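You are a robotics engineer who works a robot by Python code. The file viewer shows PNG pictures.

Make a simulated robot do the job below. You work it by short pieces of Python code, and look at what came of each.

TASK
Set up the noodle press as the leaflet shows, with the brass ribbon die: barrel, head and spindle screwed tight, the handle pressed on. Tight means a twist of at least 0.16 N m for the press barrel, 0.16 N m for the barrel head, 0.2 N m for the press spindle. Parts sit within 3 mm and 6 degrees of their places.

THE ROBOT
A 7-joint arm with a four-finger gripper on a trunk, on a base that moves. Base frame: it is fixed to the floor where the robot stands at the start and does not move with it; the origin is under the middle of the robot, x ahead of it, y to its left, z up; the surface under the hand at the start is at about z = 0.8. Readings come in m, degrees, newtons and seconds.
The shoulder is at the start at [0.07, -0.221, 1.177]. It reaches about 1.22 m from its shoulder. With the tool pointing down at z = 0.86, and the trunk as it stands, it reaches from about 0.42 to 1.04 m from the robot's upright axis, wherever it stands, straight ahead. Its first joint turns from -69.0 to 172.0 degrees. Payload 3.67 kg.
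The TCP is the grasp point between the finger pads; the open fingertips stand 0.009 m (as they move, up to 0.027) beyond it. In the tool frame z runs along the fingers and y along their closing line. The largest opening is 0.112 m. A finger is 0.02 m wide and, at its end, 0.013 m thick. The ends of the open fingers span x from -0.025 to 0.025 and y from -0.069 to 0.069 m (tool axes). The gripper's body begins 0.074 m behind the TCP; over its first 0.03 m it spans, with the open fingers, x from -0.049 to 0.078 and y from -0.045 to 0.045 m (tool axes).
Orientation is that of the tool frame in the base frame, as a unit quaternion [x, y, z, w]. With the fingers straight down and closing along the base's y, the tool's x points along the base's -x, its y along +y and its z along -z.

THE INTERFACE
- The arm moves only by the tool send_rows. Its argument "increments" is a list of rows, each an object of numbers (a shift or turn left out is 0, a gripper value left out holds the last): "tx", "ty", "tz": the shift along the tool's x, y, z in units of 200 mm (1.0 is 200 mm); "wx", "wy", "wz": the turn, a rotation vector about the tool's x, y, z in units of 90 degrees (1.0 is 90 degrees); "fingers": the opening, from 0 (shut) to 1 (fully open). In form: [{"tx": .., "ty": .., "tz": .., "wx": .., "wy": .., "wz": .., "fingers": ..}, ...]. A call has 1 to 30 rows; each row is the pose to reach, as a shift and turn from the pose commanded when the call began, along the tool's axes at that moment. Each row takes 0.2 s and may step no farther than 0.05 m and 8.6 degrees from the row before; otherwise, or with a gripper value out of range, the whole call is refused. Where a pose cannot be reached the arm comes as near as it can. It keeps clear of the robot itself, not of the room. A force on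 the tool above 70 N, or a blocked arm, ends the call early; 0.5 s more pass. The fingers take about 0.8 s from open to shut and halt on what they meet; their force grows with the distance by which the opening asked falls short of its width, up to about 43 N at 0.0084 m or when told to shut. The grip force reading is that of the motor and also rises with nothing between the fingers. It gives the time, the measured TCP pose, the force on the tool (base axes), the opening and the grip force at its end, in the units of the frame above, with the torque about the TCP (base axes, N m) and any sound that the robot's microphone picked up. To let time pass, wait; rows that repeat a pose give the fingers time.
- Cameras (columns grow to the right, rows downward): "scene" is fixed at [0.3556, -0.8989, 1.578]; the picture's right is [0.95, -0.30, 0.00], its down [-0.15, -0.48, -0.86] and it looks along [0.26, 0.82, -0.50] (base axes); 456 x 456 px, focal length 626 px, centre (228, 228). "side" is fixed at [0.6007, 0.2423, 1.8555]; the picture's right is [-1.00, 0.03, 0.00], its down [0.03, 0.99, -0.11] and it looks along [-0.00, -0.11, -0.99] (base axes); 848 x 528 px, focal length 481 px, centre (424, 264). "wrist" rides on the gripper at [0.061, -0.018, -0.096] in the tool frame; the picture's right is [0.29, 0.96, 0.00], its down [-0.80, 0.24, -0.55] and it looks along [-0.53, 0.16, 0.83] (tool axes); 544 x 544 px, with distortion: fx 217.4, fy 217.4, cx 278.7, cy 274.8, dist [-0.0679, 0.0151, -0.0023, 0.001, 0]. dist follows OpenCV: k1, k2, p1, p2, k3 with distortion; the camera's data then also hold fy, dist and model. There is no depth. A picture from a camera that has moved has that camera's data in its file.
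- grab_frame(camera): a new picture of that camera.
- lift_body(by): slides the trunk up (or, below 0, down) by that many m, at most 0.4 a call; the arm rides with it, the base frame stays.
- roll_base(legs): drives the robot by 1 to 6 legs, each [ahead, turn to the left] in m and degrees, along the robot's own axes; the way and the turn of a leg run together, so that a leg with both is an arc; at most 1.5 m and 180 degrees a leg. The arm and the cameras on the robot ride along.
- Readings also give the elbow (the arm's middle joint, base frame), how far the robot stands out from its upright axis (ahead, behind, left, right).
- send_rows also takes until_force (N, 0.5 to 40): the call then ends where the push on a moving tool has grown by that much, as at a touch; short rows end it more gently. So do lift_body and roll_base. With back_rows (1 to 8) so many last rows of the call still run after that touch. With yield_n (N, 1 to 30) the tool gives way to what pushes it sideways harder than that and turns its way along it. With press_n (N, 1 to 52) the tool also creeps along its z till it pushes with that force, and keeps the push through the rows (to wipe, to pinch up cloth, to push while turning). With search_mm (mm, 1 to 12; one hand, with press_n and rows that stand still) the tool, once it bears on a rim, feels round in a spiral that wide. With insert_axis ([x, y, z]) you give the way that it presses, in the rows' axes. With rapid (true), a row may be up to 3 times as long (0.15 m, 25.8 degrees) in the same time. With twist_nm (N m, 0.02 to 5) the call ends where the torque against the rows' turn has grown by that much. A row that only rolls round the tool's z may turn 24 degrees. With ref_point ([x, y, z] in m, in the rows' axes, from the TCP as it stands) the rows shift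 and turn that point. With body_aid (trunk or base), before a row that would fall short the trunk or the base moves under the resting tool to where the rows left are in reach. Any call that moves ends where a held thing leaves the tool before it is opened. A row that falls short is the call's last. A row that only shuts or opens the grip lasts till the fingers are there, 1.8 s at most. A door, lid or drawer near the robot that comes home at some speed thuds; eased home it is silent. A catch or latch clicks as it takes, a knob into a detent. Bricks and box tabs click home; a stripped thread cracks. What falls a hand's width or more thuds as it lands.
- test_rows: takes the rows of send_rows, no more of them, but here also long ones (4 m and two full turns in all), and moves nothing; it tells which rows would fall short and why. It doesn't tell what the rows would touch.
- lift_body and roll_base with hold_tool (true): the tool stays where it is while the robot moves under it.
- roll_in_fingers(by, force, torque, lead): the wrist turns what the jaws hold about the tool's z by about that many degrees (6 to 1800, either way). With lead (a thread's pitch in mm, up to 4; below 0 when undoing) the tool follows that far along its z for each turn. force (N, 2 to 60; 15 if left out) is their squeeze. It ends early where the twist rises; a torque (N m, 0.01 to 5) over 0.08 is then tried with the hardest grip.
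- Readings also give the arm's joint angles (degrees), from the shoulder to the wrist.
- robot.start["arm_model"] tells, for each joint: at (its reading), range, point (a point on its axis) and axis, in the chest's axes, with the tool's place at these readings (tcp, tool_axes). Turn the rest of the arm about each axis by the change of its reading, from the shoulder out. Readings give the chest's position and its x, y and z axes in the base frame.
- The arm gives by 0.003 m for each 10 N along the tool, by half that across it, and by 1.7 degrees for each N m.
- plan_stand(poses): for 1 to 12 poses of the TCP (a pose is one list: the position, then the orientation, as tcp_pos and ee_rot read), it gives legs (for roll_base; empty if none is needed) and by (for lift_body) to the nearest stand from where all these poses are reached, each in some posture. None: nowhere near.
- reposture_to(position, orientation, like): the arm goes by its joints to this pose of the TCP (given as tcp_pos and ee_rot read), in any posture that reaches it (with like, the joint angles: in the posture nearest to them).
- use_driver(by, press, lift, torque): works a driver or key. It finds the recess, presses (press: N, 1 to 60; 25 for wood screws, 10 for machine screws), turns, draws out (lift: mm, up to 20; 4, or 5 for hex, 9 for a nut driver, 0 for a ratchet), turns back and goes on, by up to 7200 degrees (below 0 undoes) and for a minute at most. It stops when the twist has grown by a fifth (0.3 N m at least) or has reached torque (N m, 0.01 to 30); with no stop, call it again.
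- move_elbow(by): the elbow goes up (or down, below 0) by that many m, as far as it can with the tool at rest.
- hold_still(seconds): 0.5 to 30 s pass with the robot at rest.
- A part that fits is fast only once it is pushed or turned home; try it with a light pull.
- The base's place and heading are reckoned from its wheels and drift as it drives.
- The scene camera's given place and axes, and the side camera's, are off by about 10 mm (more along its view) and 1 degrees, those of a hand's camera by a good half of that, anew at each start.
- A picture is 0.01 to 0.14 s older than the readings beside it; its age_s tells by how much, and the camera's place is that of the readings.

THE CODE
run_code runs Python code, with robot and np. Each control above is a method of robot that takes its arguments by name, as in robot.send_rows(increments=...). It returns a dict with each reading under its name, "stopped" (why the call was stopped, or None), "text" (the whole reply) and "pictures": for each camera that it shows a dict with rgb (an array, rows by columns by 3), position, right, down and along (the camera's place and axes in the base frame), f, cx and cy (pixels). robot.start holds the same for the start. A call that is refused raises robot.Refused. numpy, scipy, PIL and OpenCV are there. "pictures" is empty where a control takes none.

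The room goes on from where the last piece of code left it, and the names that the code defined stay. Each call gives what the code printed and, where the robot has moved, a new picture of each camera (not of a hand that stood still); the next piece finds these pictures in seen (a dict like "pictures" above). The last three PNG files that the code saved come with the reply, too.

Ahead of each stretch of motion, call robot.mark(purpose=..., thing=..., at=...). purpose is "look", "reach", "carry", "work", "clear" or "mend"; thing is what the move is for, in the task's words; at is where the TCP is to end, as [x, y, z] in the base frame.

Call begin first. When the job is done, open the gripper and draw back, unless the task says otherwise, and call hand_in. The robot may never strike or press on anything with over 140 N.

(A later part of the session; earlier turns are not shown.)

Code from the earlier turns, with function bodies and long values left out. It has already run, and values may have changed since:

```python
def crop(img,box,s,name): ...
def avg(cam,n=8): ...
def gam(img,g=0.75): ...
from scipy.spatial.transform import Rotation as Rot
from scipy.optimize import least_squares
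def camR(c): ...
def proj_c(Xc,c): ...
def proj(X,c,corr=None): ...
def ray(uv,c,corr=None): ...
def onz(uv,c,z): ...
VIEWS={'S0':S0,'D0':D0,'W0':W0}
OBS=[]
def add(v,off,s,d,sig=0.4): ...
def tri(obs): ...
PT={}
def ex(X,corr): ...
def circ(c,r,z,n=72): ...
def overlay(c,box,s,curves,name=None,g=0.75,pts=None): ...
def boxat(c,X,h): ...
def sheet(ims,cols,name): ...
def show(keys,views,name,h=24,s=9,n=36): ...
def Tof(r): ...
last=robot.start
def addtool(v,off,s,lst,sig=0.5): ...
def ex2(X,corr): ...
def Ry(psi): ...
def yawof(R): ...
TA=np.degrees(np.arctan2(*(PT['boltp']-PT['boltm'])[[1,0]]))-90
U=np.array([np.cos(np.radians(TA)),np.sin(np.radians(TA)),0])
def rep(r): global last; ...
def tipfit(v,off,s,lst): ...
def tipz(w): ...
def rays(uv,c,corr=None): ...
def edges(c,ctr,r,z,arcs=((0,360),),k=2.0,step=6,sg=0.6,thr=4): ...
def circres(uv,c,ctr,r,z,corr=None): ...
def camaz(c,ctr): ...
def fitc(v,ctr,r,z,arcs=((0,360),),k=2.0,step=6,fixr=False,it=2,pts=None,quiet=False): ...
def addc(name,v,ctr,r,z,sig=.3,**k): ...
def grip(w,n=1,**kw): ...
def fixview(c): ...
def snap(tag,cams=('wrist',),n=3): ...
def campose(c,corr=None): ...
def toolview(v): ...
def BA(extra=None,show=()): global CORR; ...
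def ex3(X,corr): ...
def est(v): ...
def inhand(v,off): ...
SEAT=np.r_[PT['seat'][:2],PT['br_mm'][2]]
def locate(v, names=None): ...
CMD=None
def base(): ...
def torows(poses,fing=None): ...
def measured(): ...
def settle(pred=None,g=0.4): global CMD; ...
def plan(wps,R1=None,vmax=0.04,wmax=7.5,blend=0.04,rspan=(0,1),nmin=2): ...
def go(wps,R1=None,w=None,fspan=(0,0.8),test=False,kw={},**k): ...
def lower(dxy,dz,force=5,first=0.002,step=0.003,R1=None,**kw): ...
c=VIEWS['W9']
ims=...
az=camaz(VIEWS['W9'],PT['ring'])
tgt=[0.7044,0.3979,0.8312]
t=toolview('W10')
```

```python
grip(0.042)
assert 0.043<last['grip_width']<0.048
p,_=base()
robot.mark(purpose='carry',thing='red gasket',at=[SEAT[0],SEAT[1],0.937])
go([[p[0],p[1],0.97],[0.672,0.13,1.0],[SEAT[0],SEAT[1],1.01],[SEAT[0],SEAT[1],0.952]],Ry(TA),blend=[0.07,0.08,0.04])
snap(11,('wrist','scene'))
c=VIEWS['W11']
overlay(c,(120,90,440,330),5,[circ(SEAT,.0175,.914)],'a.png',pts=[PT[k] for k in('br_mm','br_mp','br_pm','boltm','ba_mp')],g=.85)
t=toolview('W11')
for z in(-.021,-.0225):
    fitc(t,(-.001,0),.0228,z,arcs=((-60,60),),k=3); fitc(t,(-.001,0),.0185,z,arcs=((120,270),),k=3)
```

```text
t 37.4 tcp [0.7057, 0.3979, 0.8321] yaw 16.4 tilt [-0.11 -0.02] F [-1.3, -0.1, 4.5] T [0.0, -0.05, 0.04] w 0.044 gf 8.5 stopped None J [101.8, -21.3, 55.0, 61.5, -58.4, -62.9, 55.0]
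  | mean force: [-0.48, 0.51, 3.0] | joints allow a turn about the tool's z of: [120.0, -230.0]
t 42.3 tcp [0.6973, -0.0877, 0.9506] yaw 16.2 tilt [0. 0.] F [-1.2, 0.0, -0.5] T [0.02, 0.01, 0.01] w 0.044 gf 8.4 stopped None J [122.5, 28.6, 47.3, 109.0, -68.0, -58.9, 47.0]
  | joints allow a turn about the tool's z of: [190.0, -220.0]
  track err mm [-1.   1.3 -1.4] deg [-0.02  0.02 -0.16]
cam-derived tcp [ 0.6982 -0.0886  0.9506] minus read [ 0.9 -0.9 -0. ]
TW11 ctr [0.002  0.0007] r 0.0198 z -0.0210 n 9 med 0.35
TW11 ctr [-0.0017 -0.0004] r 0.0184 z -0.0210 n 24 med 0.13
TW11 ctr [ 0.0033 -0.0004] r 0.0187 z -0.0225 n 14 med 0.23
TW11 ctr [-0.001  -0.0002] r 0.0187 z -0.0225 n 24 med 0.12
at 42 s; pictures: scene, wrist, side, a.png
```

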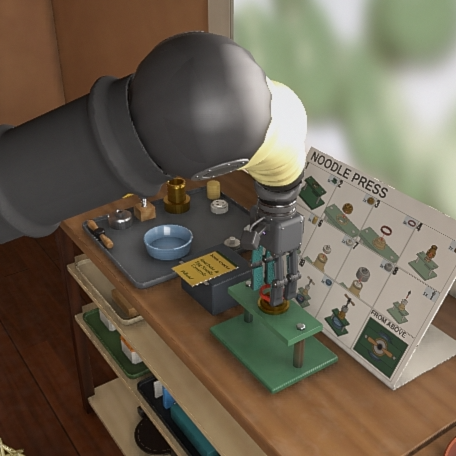

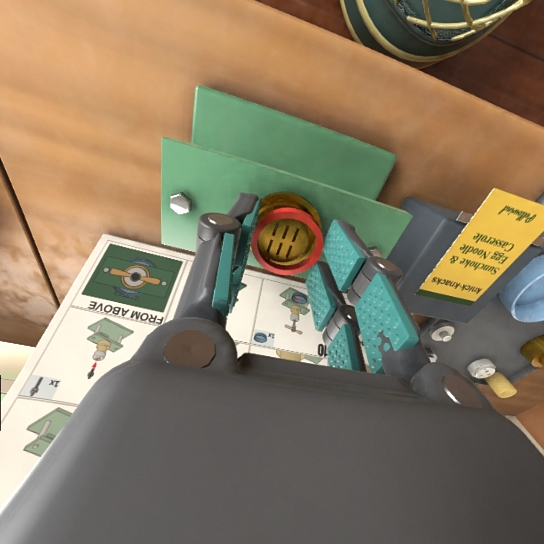

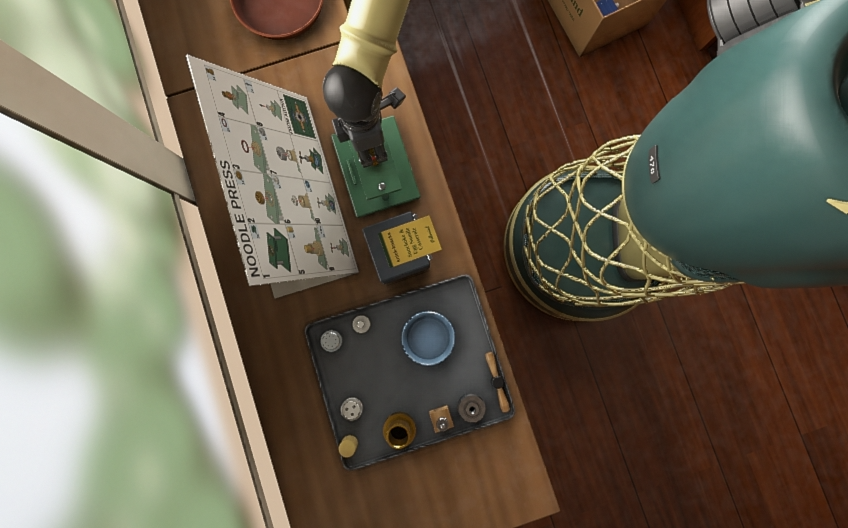

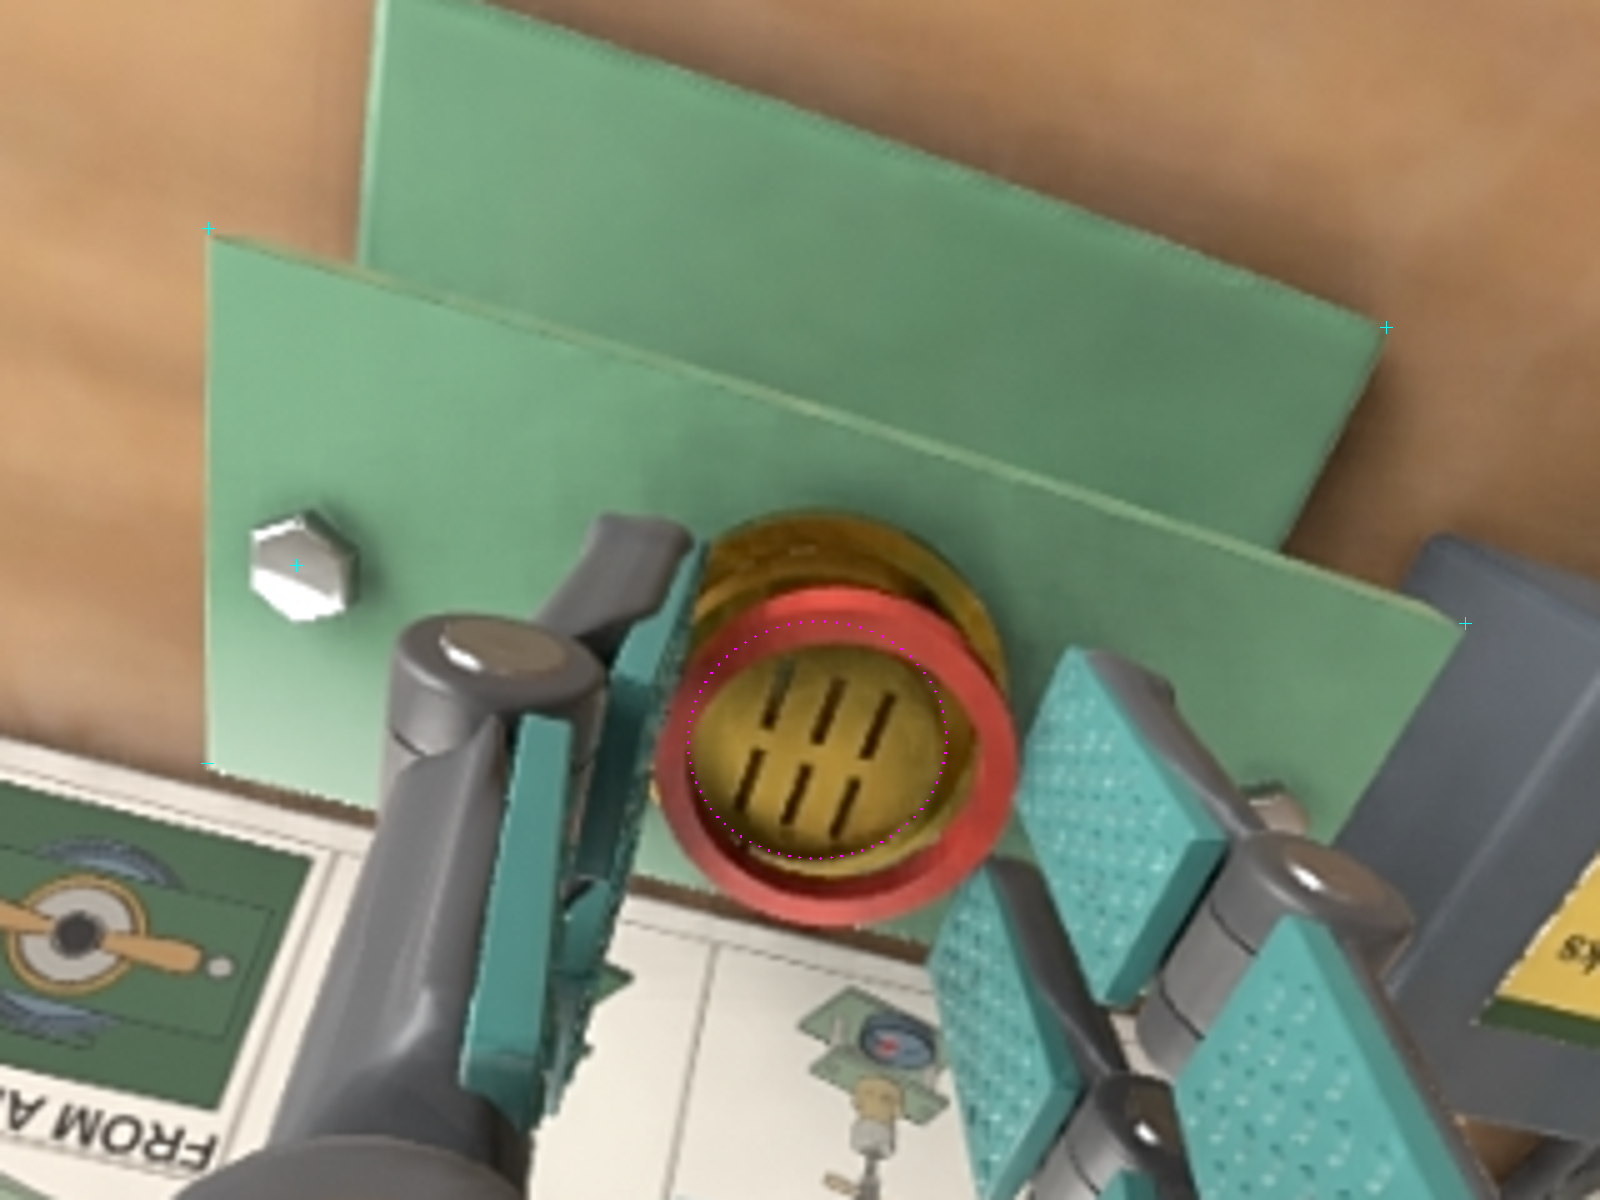

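```python
add('W11',(120,90),5,dict(br_mm=(206,234),br_mp=(1466,625),br_pm=(206,768),ba_mp=(1386,329),boltm=(298,569)),0.4)
locate('W11')
uv=np.array([120,90])+np.array([812,759])/5
for z in(.913,.914,.915): print(z,onz(uv,VIEWS['W11'],z))
t=toolview('W11')
fitc(t,(-.001,0),.0229,-.0215,arcs=((-70,90),),k=2); g,_,_=fitc(t,(-.001,0),.0185,-.0215,arcs=((110,270),),k=2)
print('gasket world',est('W11')+inhand('W11',g),'CMD',CMD[0])
```

```text
W11 nuis [-0.2 -0.1 -0.4] [ 0.02  0.03 -0.09] est [ 0.698  -0.0887  0.9502] res 0.9
0.913 [ 0.70095423 -0.08949036  0.913     ]
0.914 [ 0.70056076 -0.0897659   0.914     ]
0.915 [ 0.70016728 -0.09004143  0.915     ]
TW11 ctr [-0.0012 -0.0009] r 0.0226 z -0.0215 n 14 med 0.31
TW11 ctr [-0.0018 -0.0005] r 0.0182 z -0.0215 n 27 med 0.18
gasket world [ 0.69639498 -0.08969115  0.95018661] CMD [ 0.69880929 -0.08931141  0.9514273 ]
at 42 s; pictures: none, as the robot has not moved
```

```python
print(onz(np.array([120,90])+np.array([813,753])/5,VIEWS['W11'],.914))
lower((.0028,-.0002),0.0165,force=6,first=0.003,step=0.002)
snap(12,('wrist','scene'))
c=VIEWS['W12']
overlay(c,(200,160,380,320),6,[circ(SEAT,.0175,.914)],'a.png',g=.85)
crop(gam(VIEWS['S12']['rgb']),(235,255,315,335),10,'c.png')
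```

```text
[ 0.69973856 -0.09013875  0.914     ]
t 44.0 tcp [0.701, -0.0893, 0.9447] yaw 16.2 tilt [0. 0.] F [0.1, -1.2, -0.3] T [-0.02, -0.01, -0.02] w 0.044 gf 9.3 stopped stopped in row 6: the force on the tool changed by as much as was asked; the commanded pose now lies on the row's line, as far along as the tool got J [122.1, 28.2, 46.8, 108.4, -68.0, -58.4, 46.6]
  | joints allow a turn about the tool's z of: [190.0, -220.0] | stopped in row 6: the force on the tool changed by as much as was asked; the commanded pose now lies on the row's line, as far along as the tool got
cam-derived tcp [ 0.7023 -0.0898  0.944 ] minus read [ 1.3 -0.5 -0.7]
at 44 s; pictures: scene, wrist, side, a.png, c.png
```

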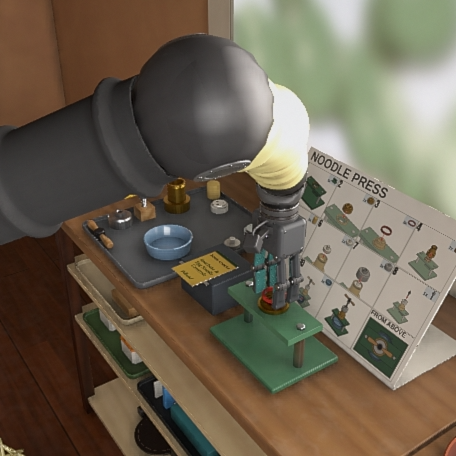

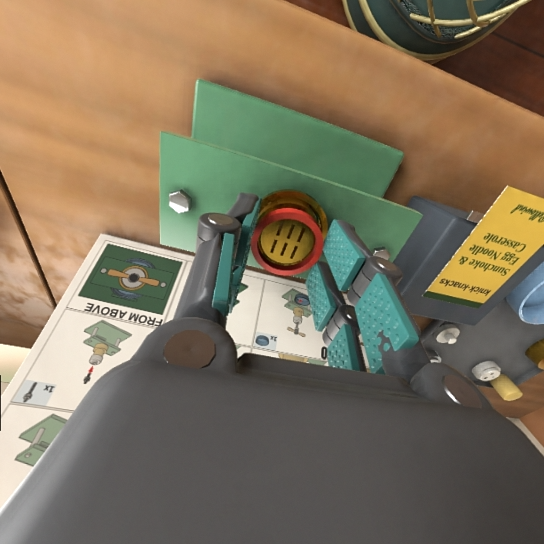

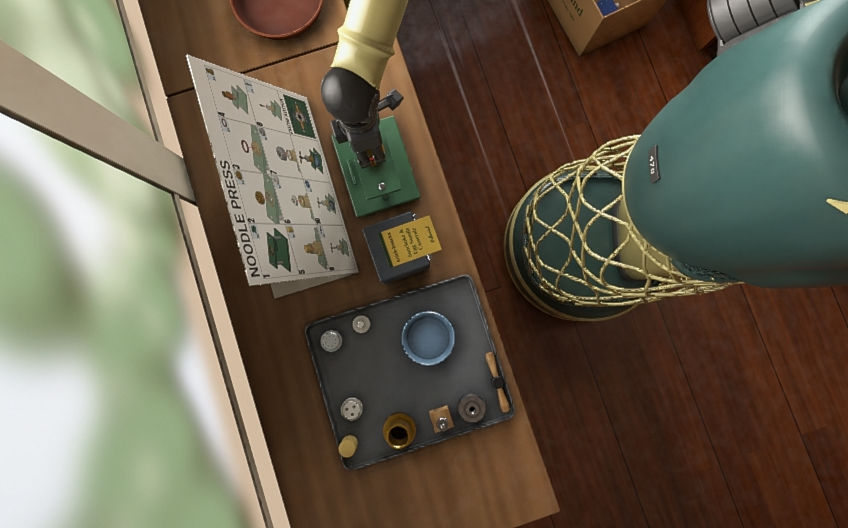

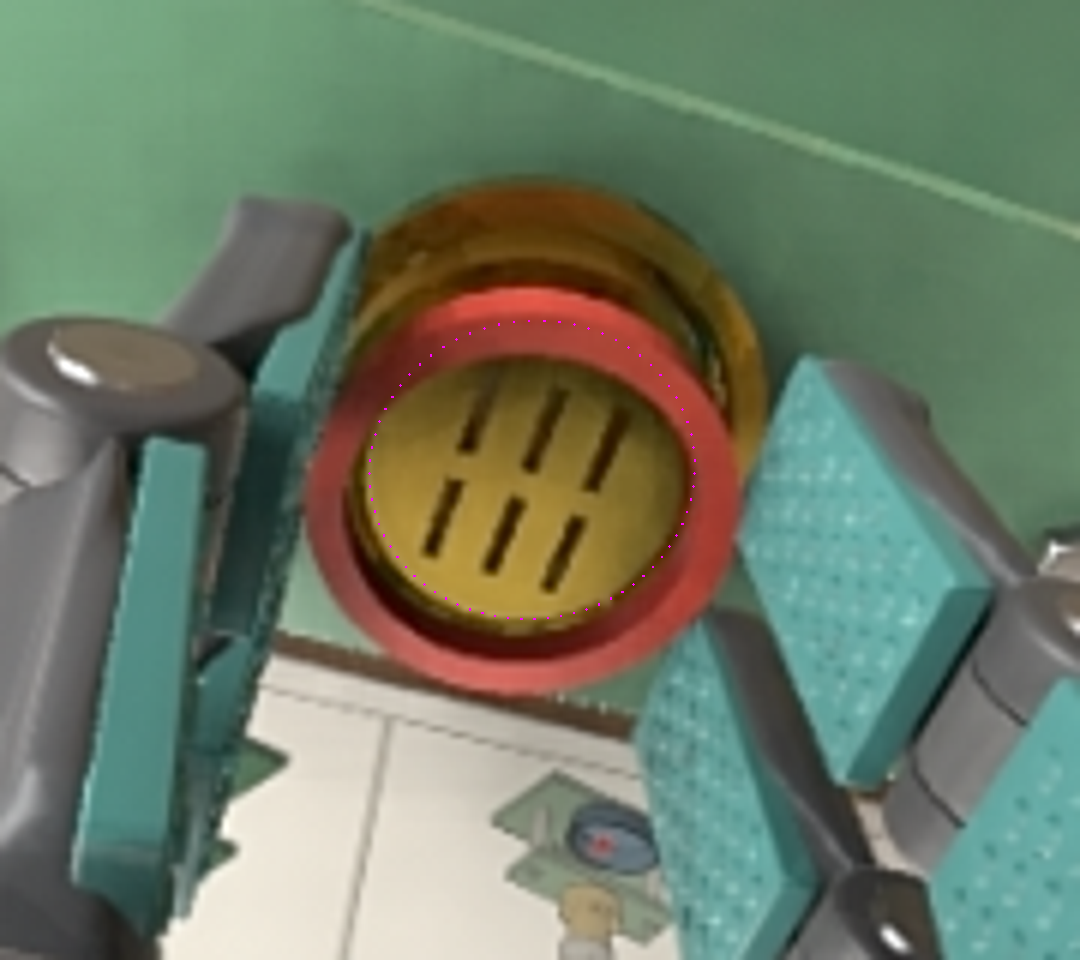

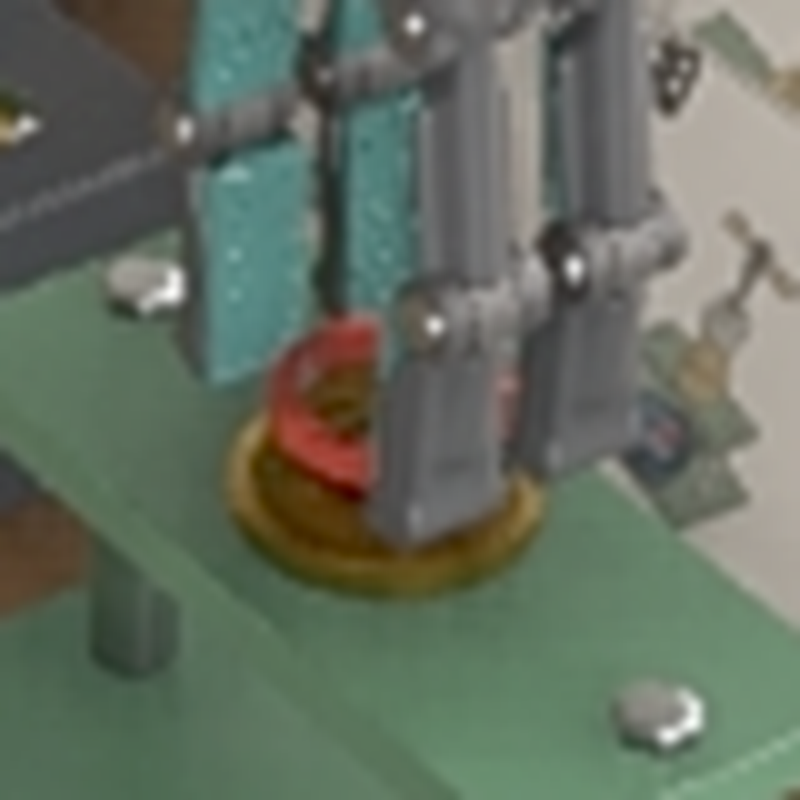

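```python
t=toolview('W12'); uv=np.array([200,160])+np.array([523.5,485])/6
for z in(-.028,-.029,-.030,-.031): print(z,onz(uv,VIEWS[t],z))
for z in(-.0205,-.0215,-.0225):
    fitc(t,(-.0015,0),.0229,z,arcs=((-70,20),),k=1.5,fixr=True); fitc(t,(-.0015,0),.0185,z,arcs=((110,270),),k=2)
t0=toolview('W3')
# slot spacing as a ruler: same die seen in the hand earlier
a=onz(np.array([180,150])+np.array([490,497])/5,VIEWS[t0],-.0163); b=onz(np.array([180,150])+np.array([589,545])/5,VIEWS[t0],-.0163); print(np.linalg.norm(a-b))
for z in(-.028,-.030):
    a=onz(np.array([200,160])+np.array([467,452])/6,VIEWS[t],z); b=onz(np.array([200,160])+np.array([593,490])/6,VIEWS[t],z); print(z,np.linalg.norm(a-b))
```

```text
-0.028 [-0.0030176  -0.00018947 -0.028     ]
-0.029 [-0.00257361 -0.00001321 -0.029     ]
-0.03 [-0.00212962  0.00016304 -0.03      ]
-0.031 [-0.00168563  0.0003393  -0.031     ]
TW12 ctr [-0.0018 -0.0004] r 0.0229 z -0.0205 n 9 med 0.39
TW12 ctr [-0.0023 -0.0004] r 0.0178 z -0.0205 n 25 med 0.27
TW12 ctr [-0.0013 -0.0003] r 0.0229 z -0.0215 n 9 med 0.22
TW12 ctr [-0.0015 -0.0001] r 0.0183 z -0.0215 n 24 med 0.17
TW12 ctr [-0.0006  0.0014] r 0.0229 z -0.0225 n 13 med 0.38
TW12 ctr [-0.0011 -0.    ] r 0.0183 z -0.0225 n 25 med 0.20
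0.013737789874340118
-0.028 0.01411088467318565
-0.03 0.014333888998087676
at 44 s; pictures: none, as the robot has not moved
```

```python
def press(dxy,F,n=5,**kw):
    p,R=base(); t=R.T@np.array([dxy[0],dxy[1],0])/0.2
    r=rep(robot.send_rows(increments=[{'tx':float(t[0]),'ty':float(t[1])}]*n,press_n=F,**kw)); settle(); return r
robot.mark(purpose='work',thing='red gasket',at=[SEAT[0],SEAT[1],0.937])
press(-0.0008*U,6,n=6)
snap(13,('wrist','scene'))
c=VIEWS['W13']
overlay(c,(200,160,380,320),6,[],'a.png',g=.85)
crop(gam(VIEWS['S13']['rgb']),(235,255,315,335),10,'c.png')
```

```text
t 45.6 tcp [0.6994, -0.0889, 0.9394] yaw 16.3 tilt [ 0.02 -0.11] F [-0.4, 0.5, 1.5] T [0.02, -0.01, -0.01] w 0.044 gf 8.8 stopped None J [122.0, 28.0, 46.5, 108.7, -68.3, -57.9, 47.0]
  | mean force: [0.97, -1.18, 3.99] | joints allow a turn about the tool's z of: [190.0, -220.0]
cam-derived tcp [ 0.6997 -0.0883  0.9406] minus read [0.3 0.6 1.2]
at 46 s; pictures: scene, wrist, side, a.png, c.png
```

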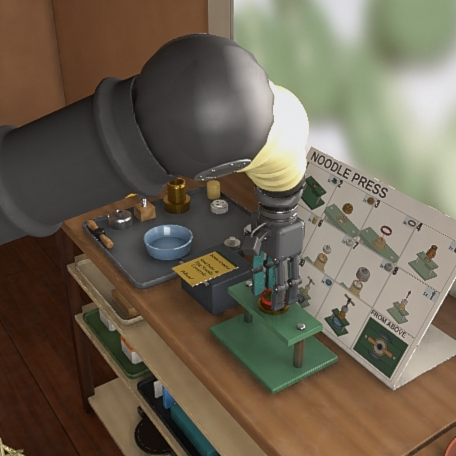

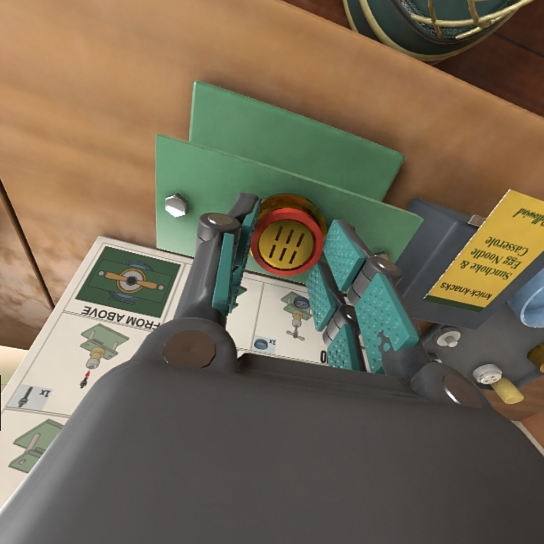

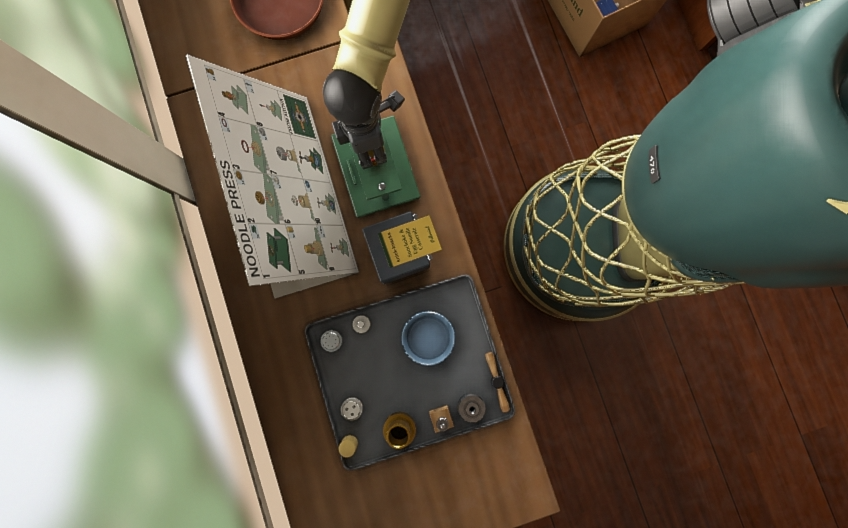

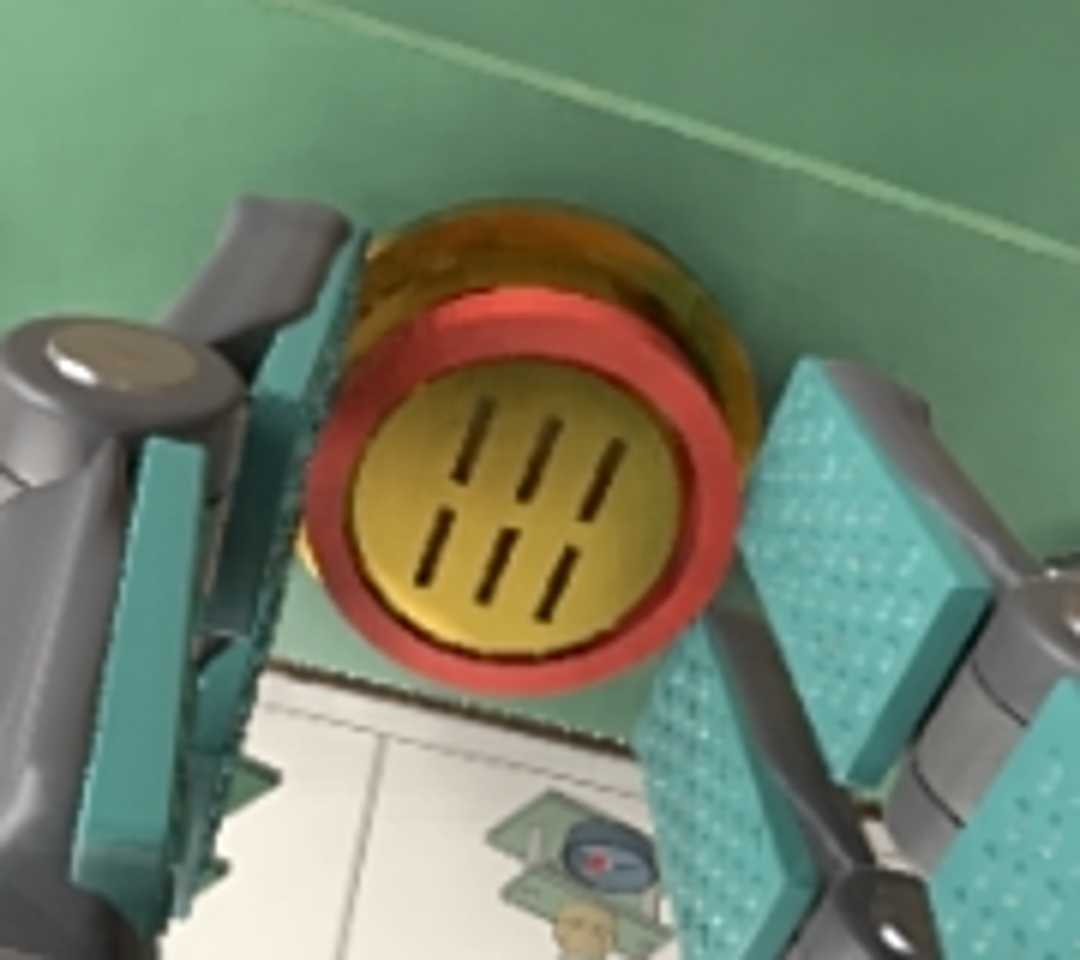

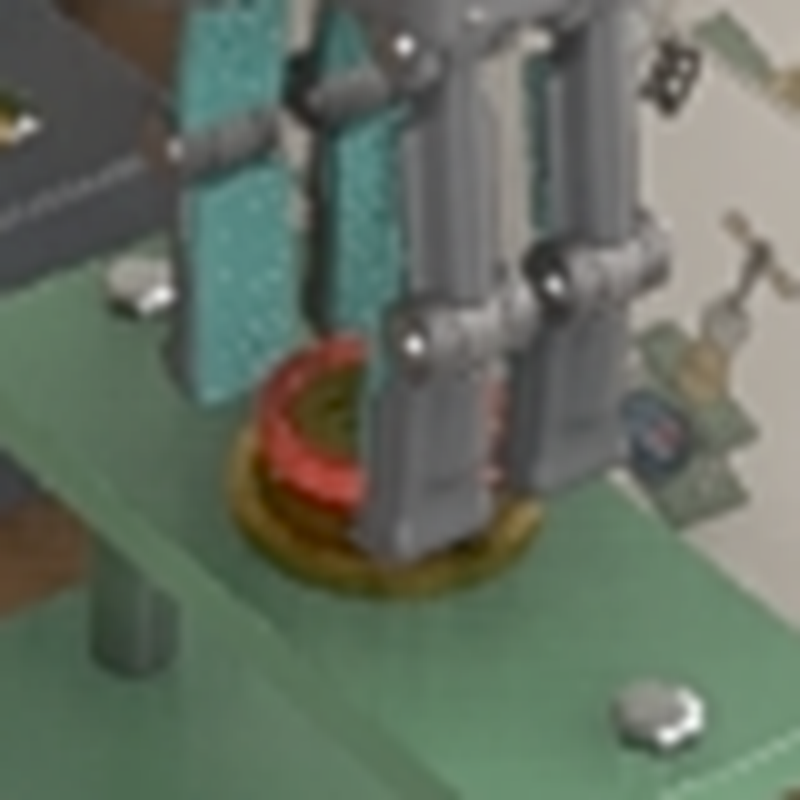

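```python
press((0,0),10,n=5)
snap(14,('wrist','scene'))
c=VIEWS['W14']
overlay(c,(200,160,380,320),6,[],'a.png',g=.85)
crop(gam(VIEWS['S14']['rgb']),(235,255,315,335),10,'c.png')
```

```text
t 46.9 tcp [0.6991, -0.0894, 0.9382] yaw 16.2 tilt [0.1  0.13] F [-0.6, -0.2, 10.2] T [0.05, 0.06, -0.03] w 0.044 gf 8.5 stopped None J [121.8, 28.0, 46.4, 108.5, -68.3, -57.6, 46.9]
  | mean force: [-0.42, -0.48, 6.86] | joints allow a turn about the tool's z of: [190.0, -220.0]
cam-derived tcp [ 0.6998 -0.0891  0.9381] minus read [ 0.7  0.3 -0.1]
at 47 s; pictures: scene, wrist, side, a.png, c.png
```

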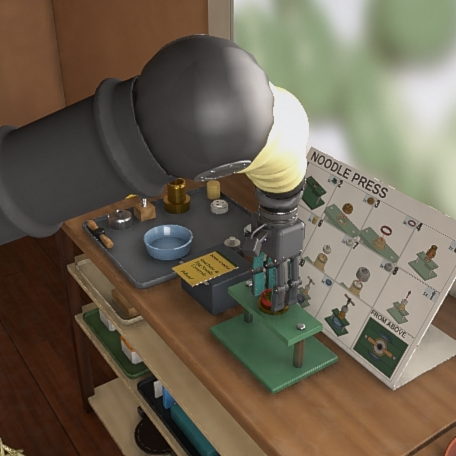

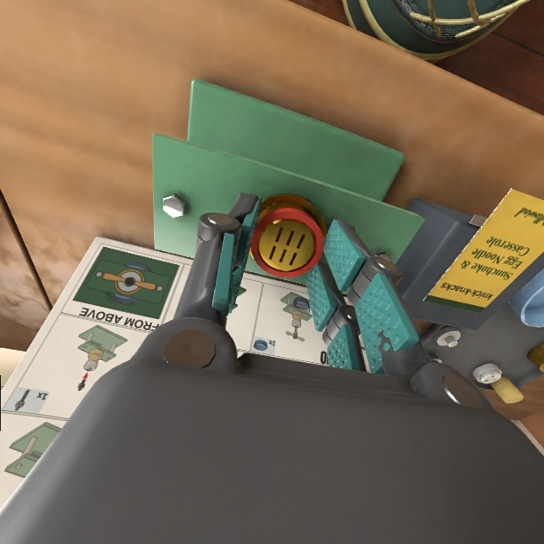

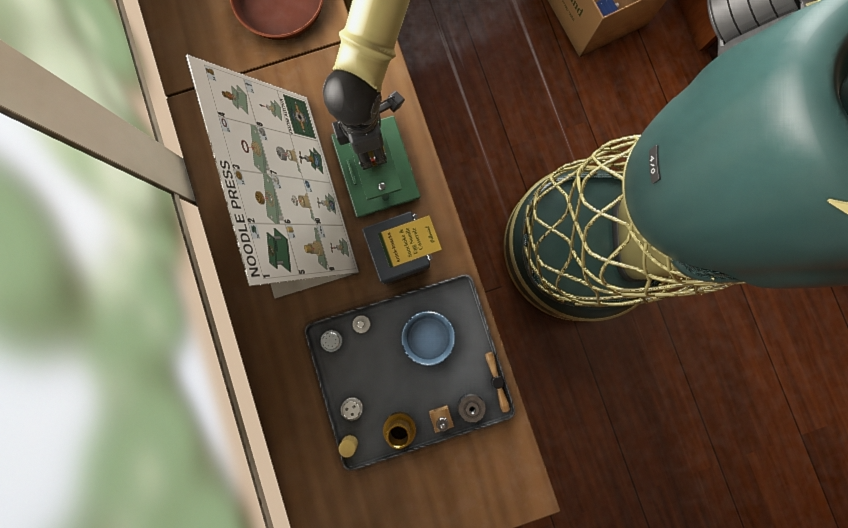

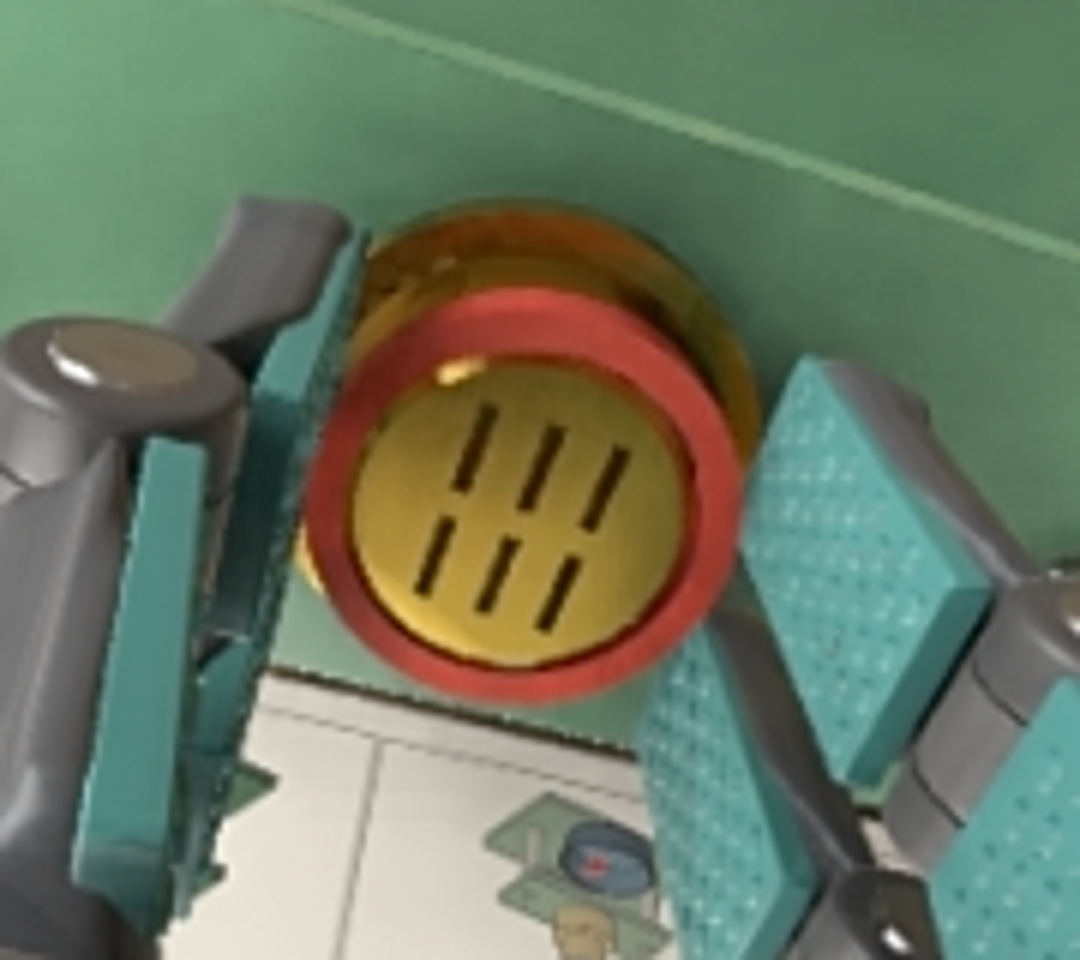

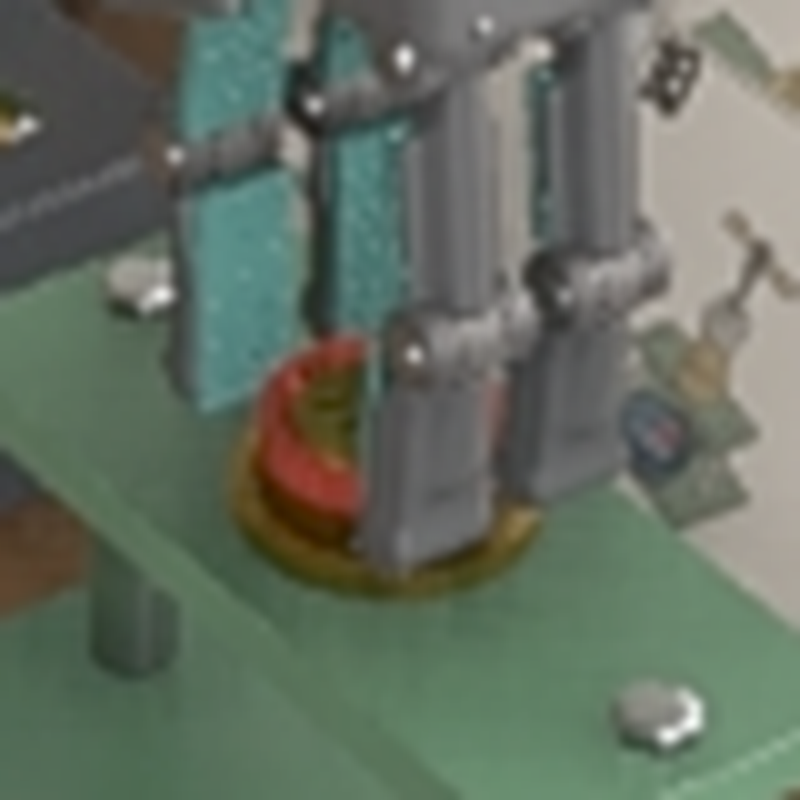

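```python
p,_=base()
robot.mark(purpose='clear',thing='red gasket',at=[p[0],p[1],1.0])
grip(0.062); 
snap(15,('wrist','scene'))
c=VIEWS['W15']
overlay(c,(200,160,380,320),6,[],'a.png',g=.85)
crop(gam(VIEWS['S15']['rgb']),(235,255,315,335),10,'c.png')
```

```text
t 47.8 tcp [0.7006, -0.0872, 0.9391] yaw 16.2 tilt [-0.02  0.11] F [-0.7, -0.5, 0.1] T [-0.02, -0.01, -0.01] w 0.0615 gf 0.4 stopped None J [121.9, 27.9, 46.3, 108.4, -68.1, -57.6, 46.8]
  | mean force: [-0.11, 0.0, 0.17] | joints allow a turn about the tool's z of: [190.0, -220.0]
cam-derived tcp [ 0.6999 -0.0872  0.9374] minus read [-0.7  0.  -1.7]
at 48 s; pictures: scene, wrist, side, a.png, c.png
```

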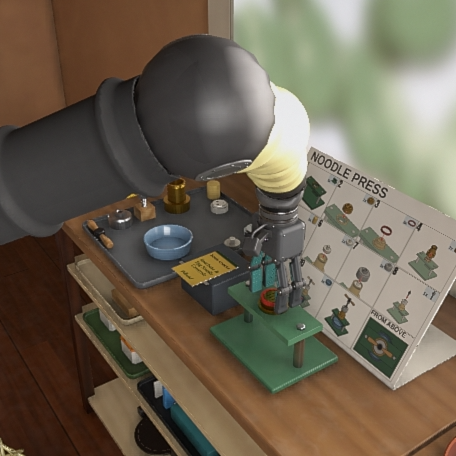

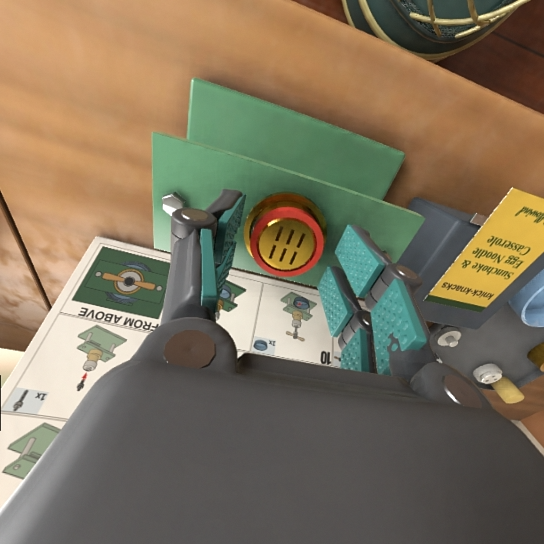

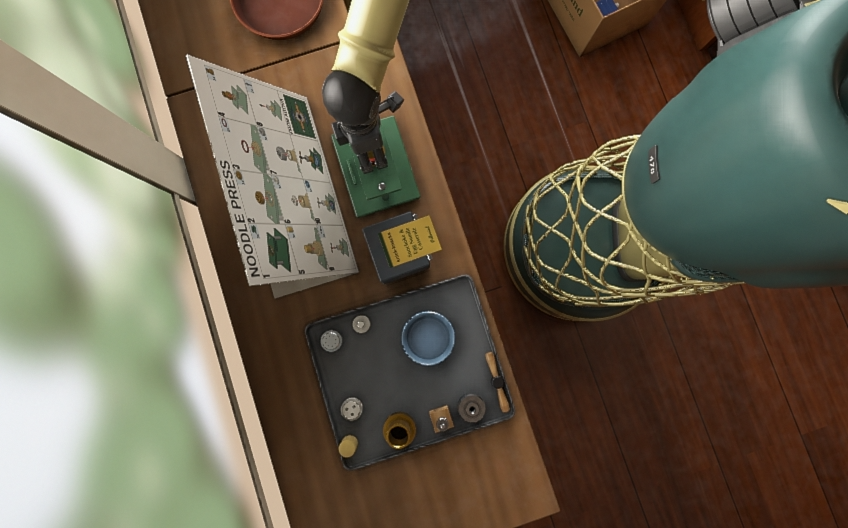

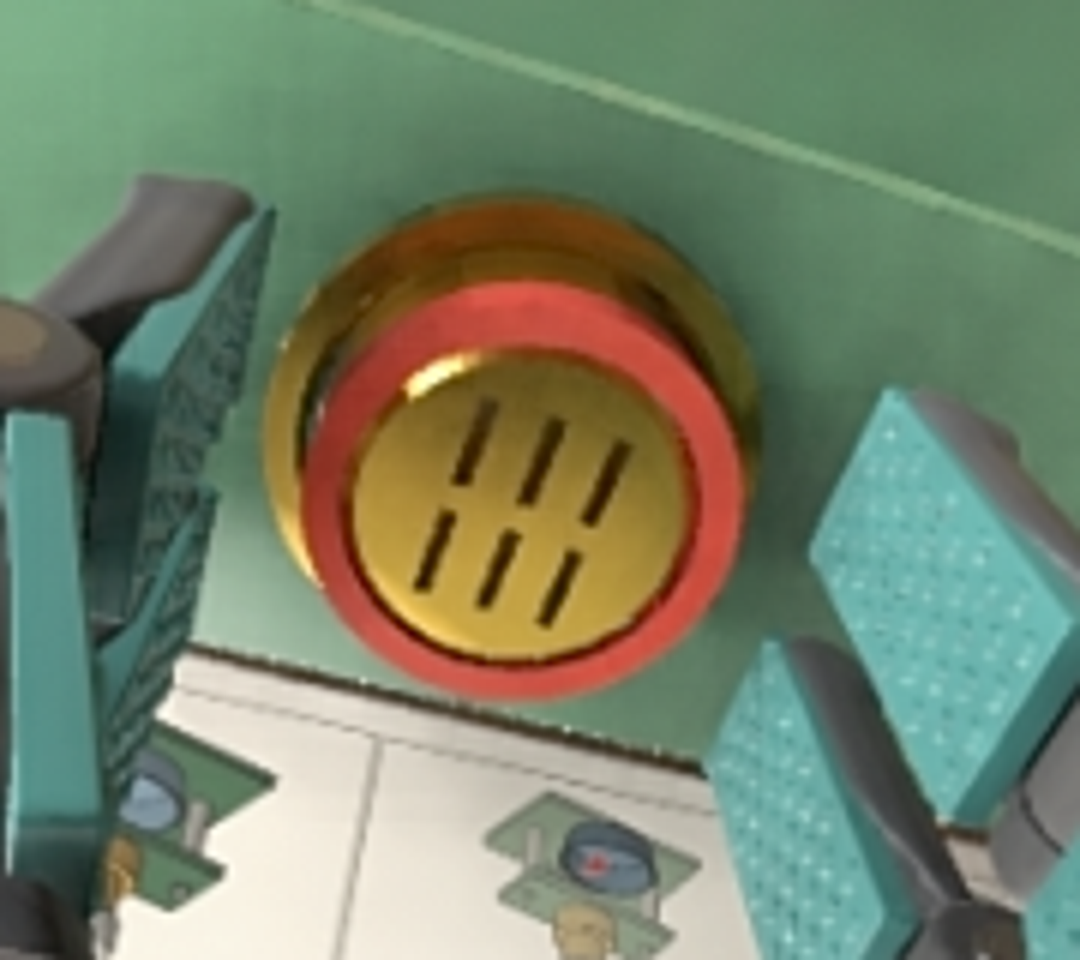

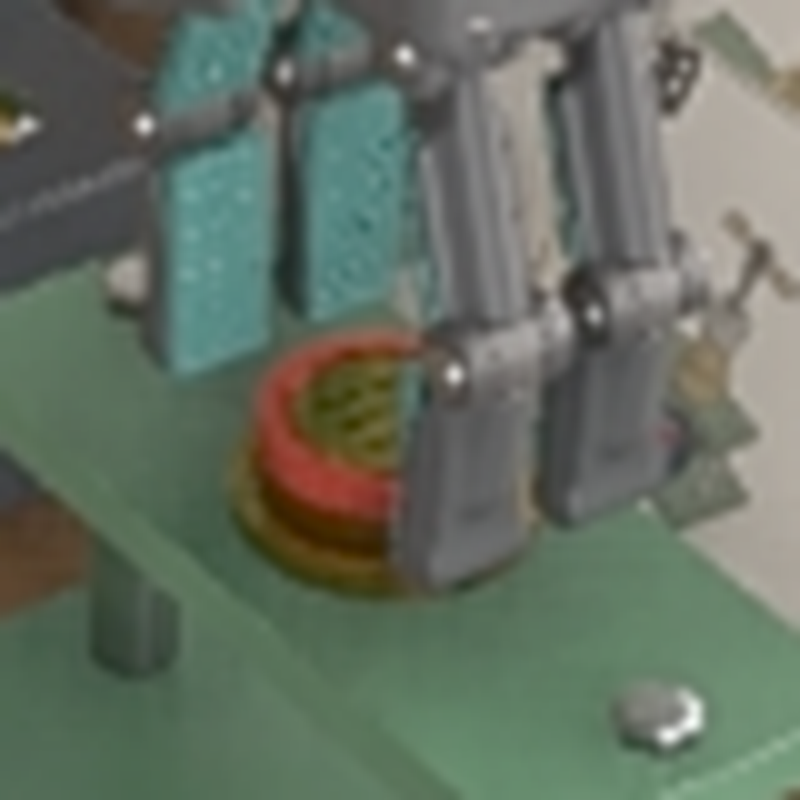

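```python
def fit3d(v,ctr,z,sets,k=1.5):
    c=VIEWS[v]; E=[(r,edges(c,ctr,r,z,arcs,k,5)) for r,arcs in sets]
    a=np.linspace(0,2*np.pi,720)
    def f(x):
        R=Rot.from_rotvec([x[3],x[4],0]).as_matrix(); out=[]
        for r,uv in E:
            P=proj(np.c_[r*np.cos(a),r*np.sin(a),0*a]@R.T+x[:3],c); d=np.linalg.norm(uv[:,None]-P[None],axis=2); i=np.clip(d.argmin(1),1,718)
            t=P[i+1]-P[i-1]; t/=np.linalg.norm(t,axis=1)[:,None]; e=uv-P[i]; out.append(e[:,0]*t[:,1]-e[:,1]*t[:,0])
        return np.concatenate(out)
    s=least_squares(f,[*ctr[:2],z,0,0],loss='soft_l1',f_scale=.2,x_scale=[.001]*3+[.02]*2)
    print(v,np.round(s.x[:3],4),'tilt',np.round(np.degrees(s.x[3:]),1),'med',np.round(np.median(abs(s.fun)),2),[len(e[1]) for e in E]); return s.x
t=toolview('W10'); fit3d(t,(-.0012,.0008),-.0215,[(.0228,((-80,100),)),(.0185,((110,280),))])
t=toolview('W15'); x=fit3d(t,(-.0012,.0),-.0212,[(.0228,((-80,100),)),(.0185,((110,280),))])
x=fit3d(t,x[:2],x[2],[(.0228,((-80,100),)),(.0185,((0,360),))],k=1.2)
uv=np.array([200,160])+np.array([519,519])/6
for z in(-.021,-.022,-.023,-.024): 
    a=onz(np.array([200,160])+np.array([462,485])/6,VIEWS[t],z); b=onz(np.array([200,160])+np.array([590,525])/6,VIEWS[t],z)
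    print(z,onz(uv,VIEWS[t],z),np.linalg.norm(a-b))
sheet([overlay(VIEWS[k],(245,275,305,325),12,[circ(SEAT,.0228,SEAT[2]+.0215,36),circ(SEAT,.0228,SEAT[2]+.015,36)],g=.7) for k in('S9','S15')],2,'b.png')
```

```text
TW10 [-0.0013  0.0008 -0.0212] tilt [ 0.2 -0.4] med 0.06 [36, 33]
TW15 [-0.0009  0.0007 -0.0224] tilt [-5.7 -2.6] med 0.27 [27, 21]
TW15 [-0.0006  0.0009 -0.0238] tilt [-4.   0.2] med 0.16 [18, 42]
-0.021 [-0.00237287 -0.00072102 -0.021     ] 0.013826204310033221
-0.022 [-0.00189749 -0.00053889 -0.022     ] 0.013941853893106785
-0.023 [-0.00142211 -0.00035676 -0.023     ] 0.01405750347618035
-0.024 [-0.00094674 -0.00017463 -0.024     ] 0.014173153059253913
at 48 s; pictures: b.png
```

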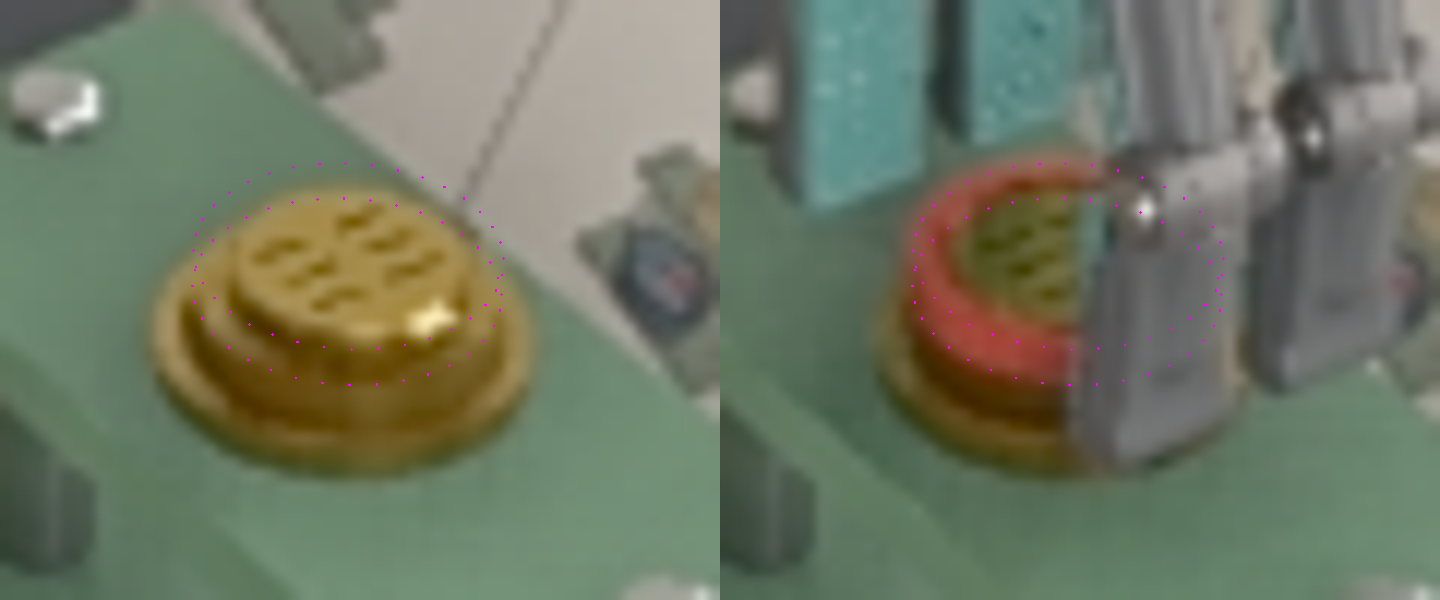

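```python
settle()
b=PT['btop']; p,_=base()
robot.mark(purpose='reach',thing='press barrel',at=[b[0],b[1],0.873])
go([[p[0],p[1],1.0],[0.665,0.15,1.0],[b[0],b[1],0.995],[b[0],b[1],0.922]],Ry(TA),w=0.066,blend=[0.06,0.08,0.05])
snap(16,('wrist','scene','side'))
c=VIEWS['W16']
overlay(c,(190,140,390,340),6,[circ(b,.0232,b[2]),circ(b,.0338,.829)],'a.png',g=.85)
sheet([overlay(VIEWS['S16'],(245,275,305,325),12,[],g=.7),overlay(VIEWS['D16'],(350,130,395,175),13,[],g=.7)],2,'b.png')
c=VIEWS['W10']; az=np.radians(camaz(c,b)+15)
overlay(c,(454,270,544,380),10,[],'c.png',pts=[[b[0]+.0235*np.cos(az),b[1]+.0235*np.sin(az),b[2]-d] for d in(0,.002,.004,.006,.008,.010)],g=.85)
```

```text
t 53.0 tcp [0.657, 0.4805, 0.919] yaw 16.4 tilt [ 0.18 -0.44] F [-0.1, 0.1, -0.2] T [-0.02, -0.02, -0.01] w 0.0656 gf 0.0 stopped None J [90.6, -23.5, 81.6, 56.3, -84.9, -83.3, 62.9]
  | joints allow a turn about the tool's z of: [110.0, -230.0]
  track err mm [ 0.6 -2.3 -4.4] deg [-0.27 -0.    0.04]
cam-derived tcp [0.6566 0.4808 0.9176] minus read [-0.4  0.3 -1.4]
at 53 s; pictures: scene, wrist, side, a.png, b.png, c.png
```

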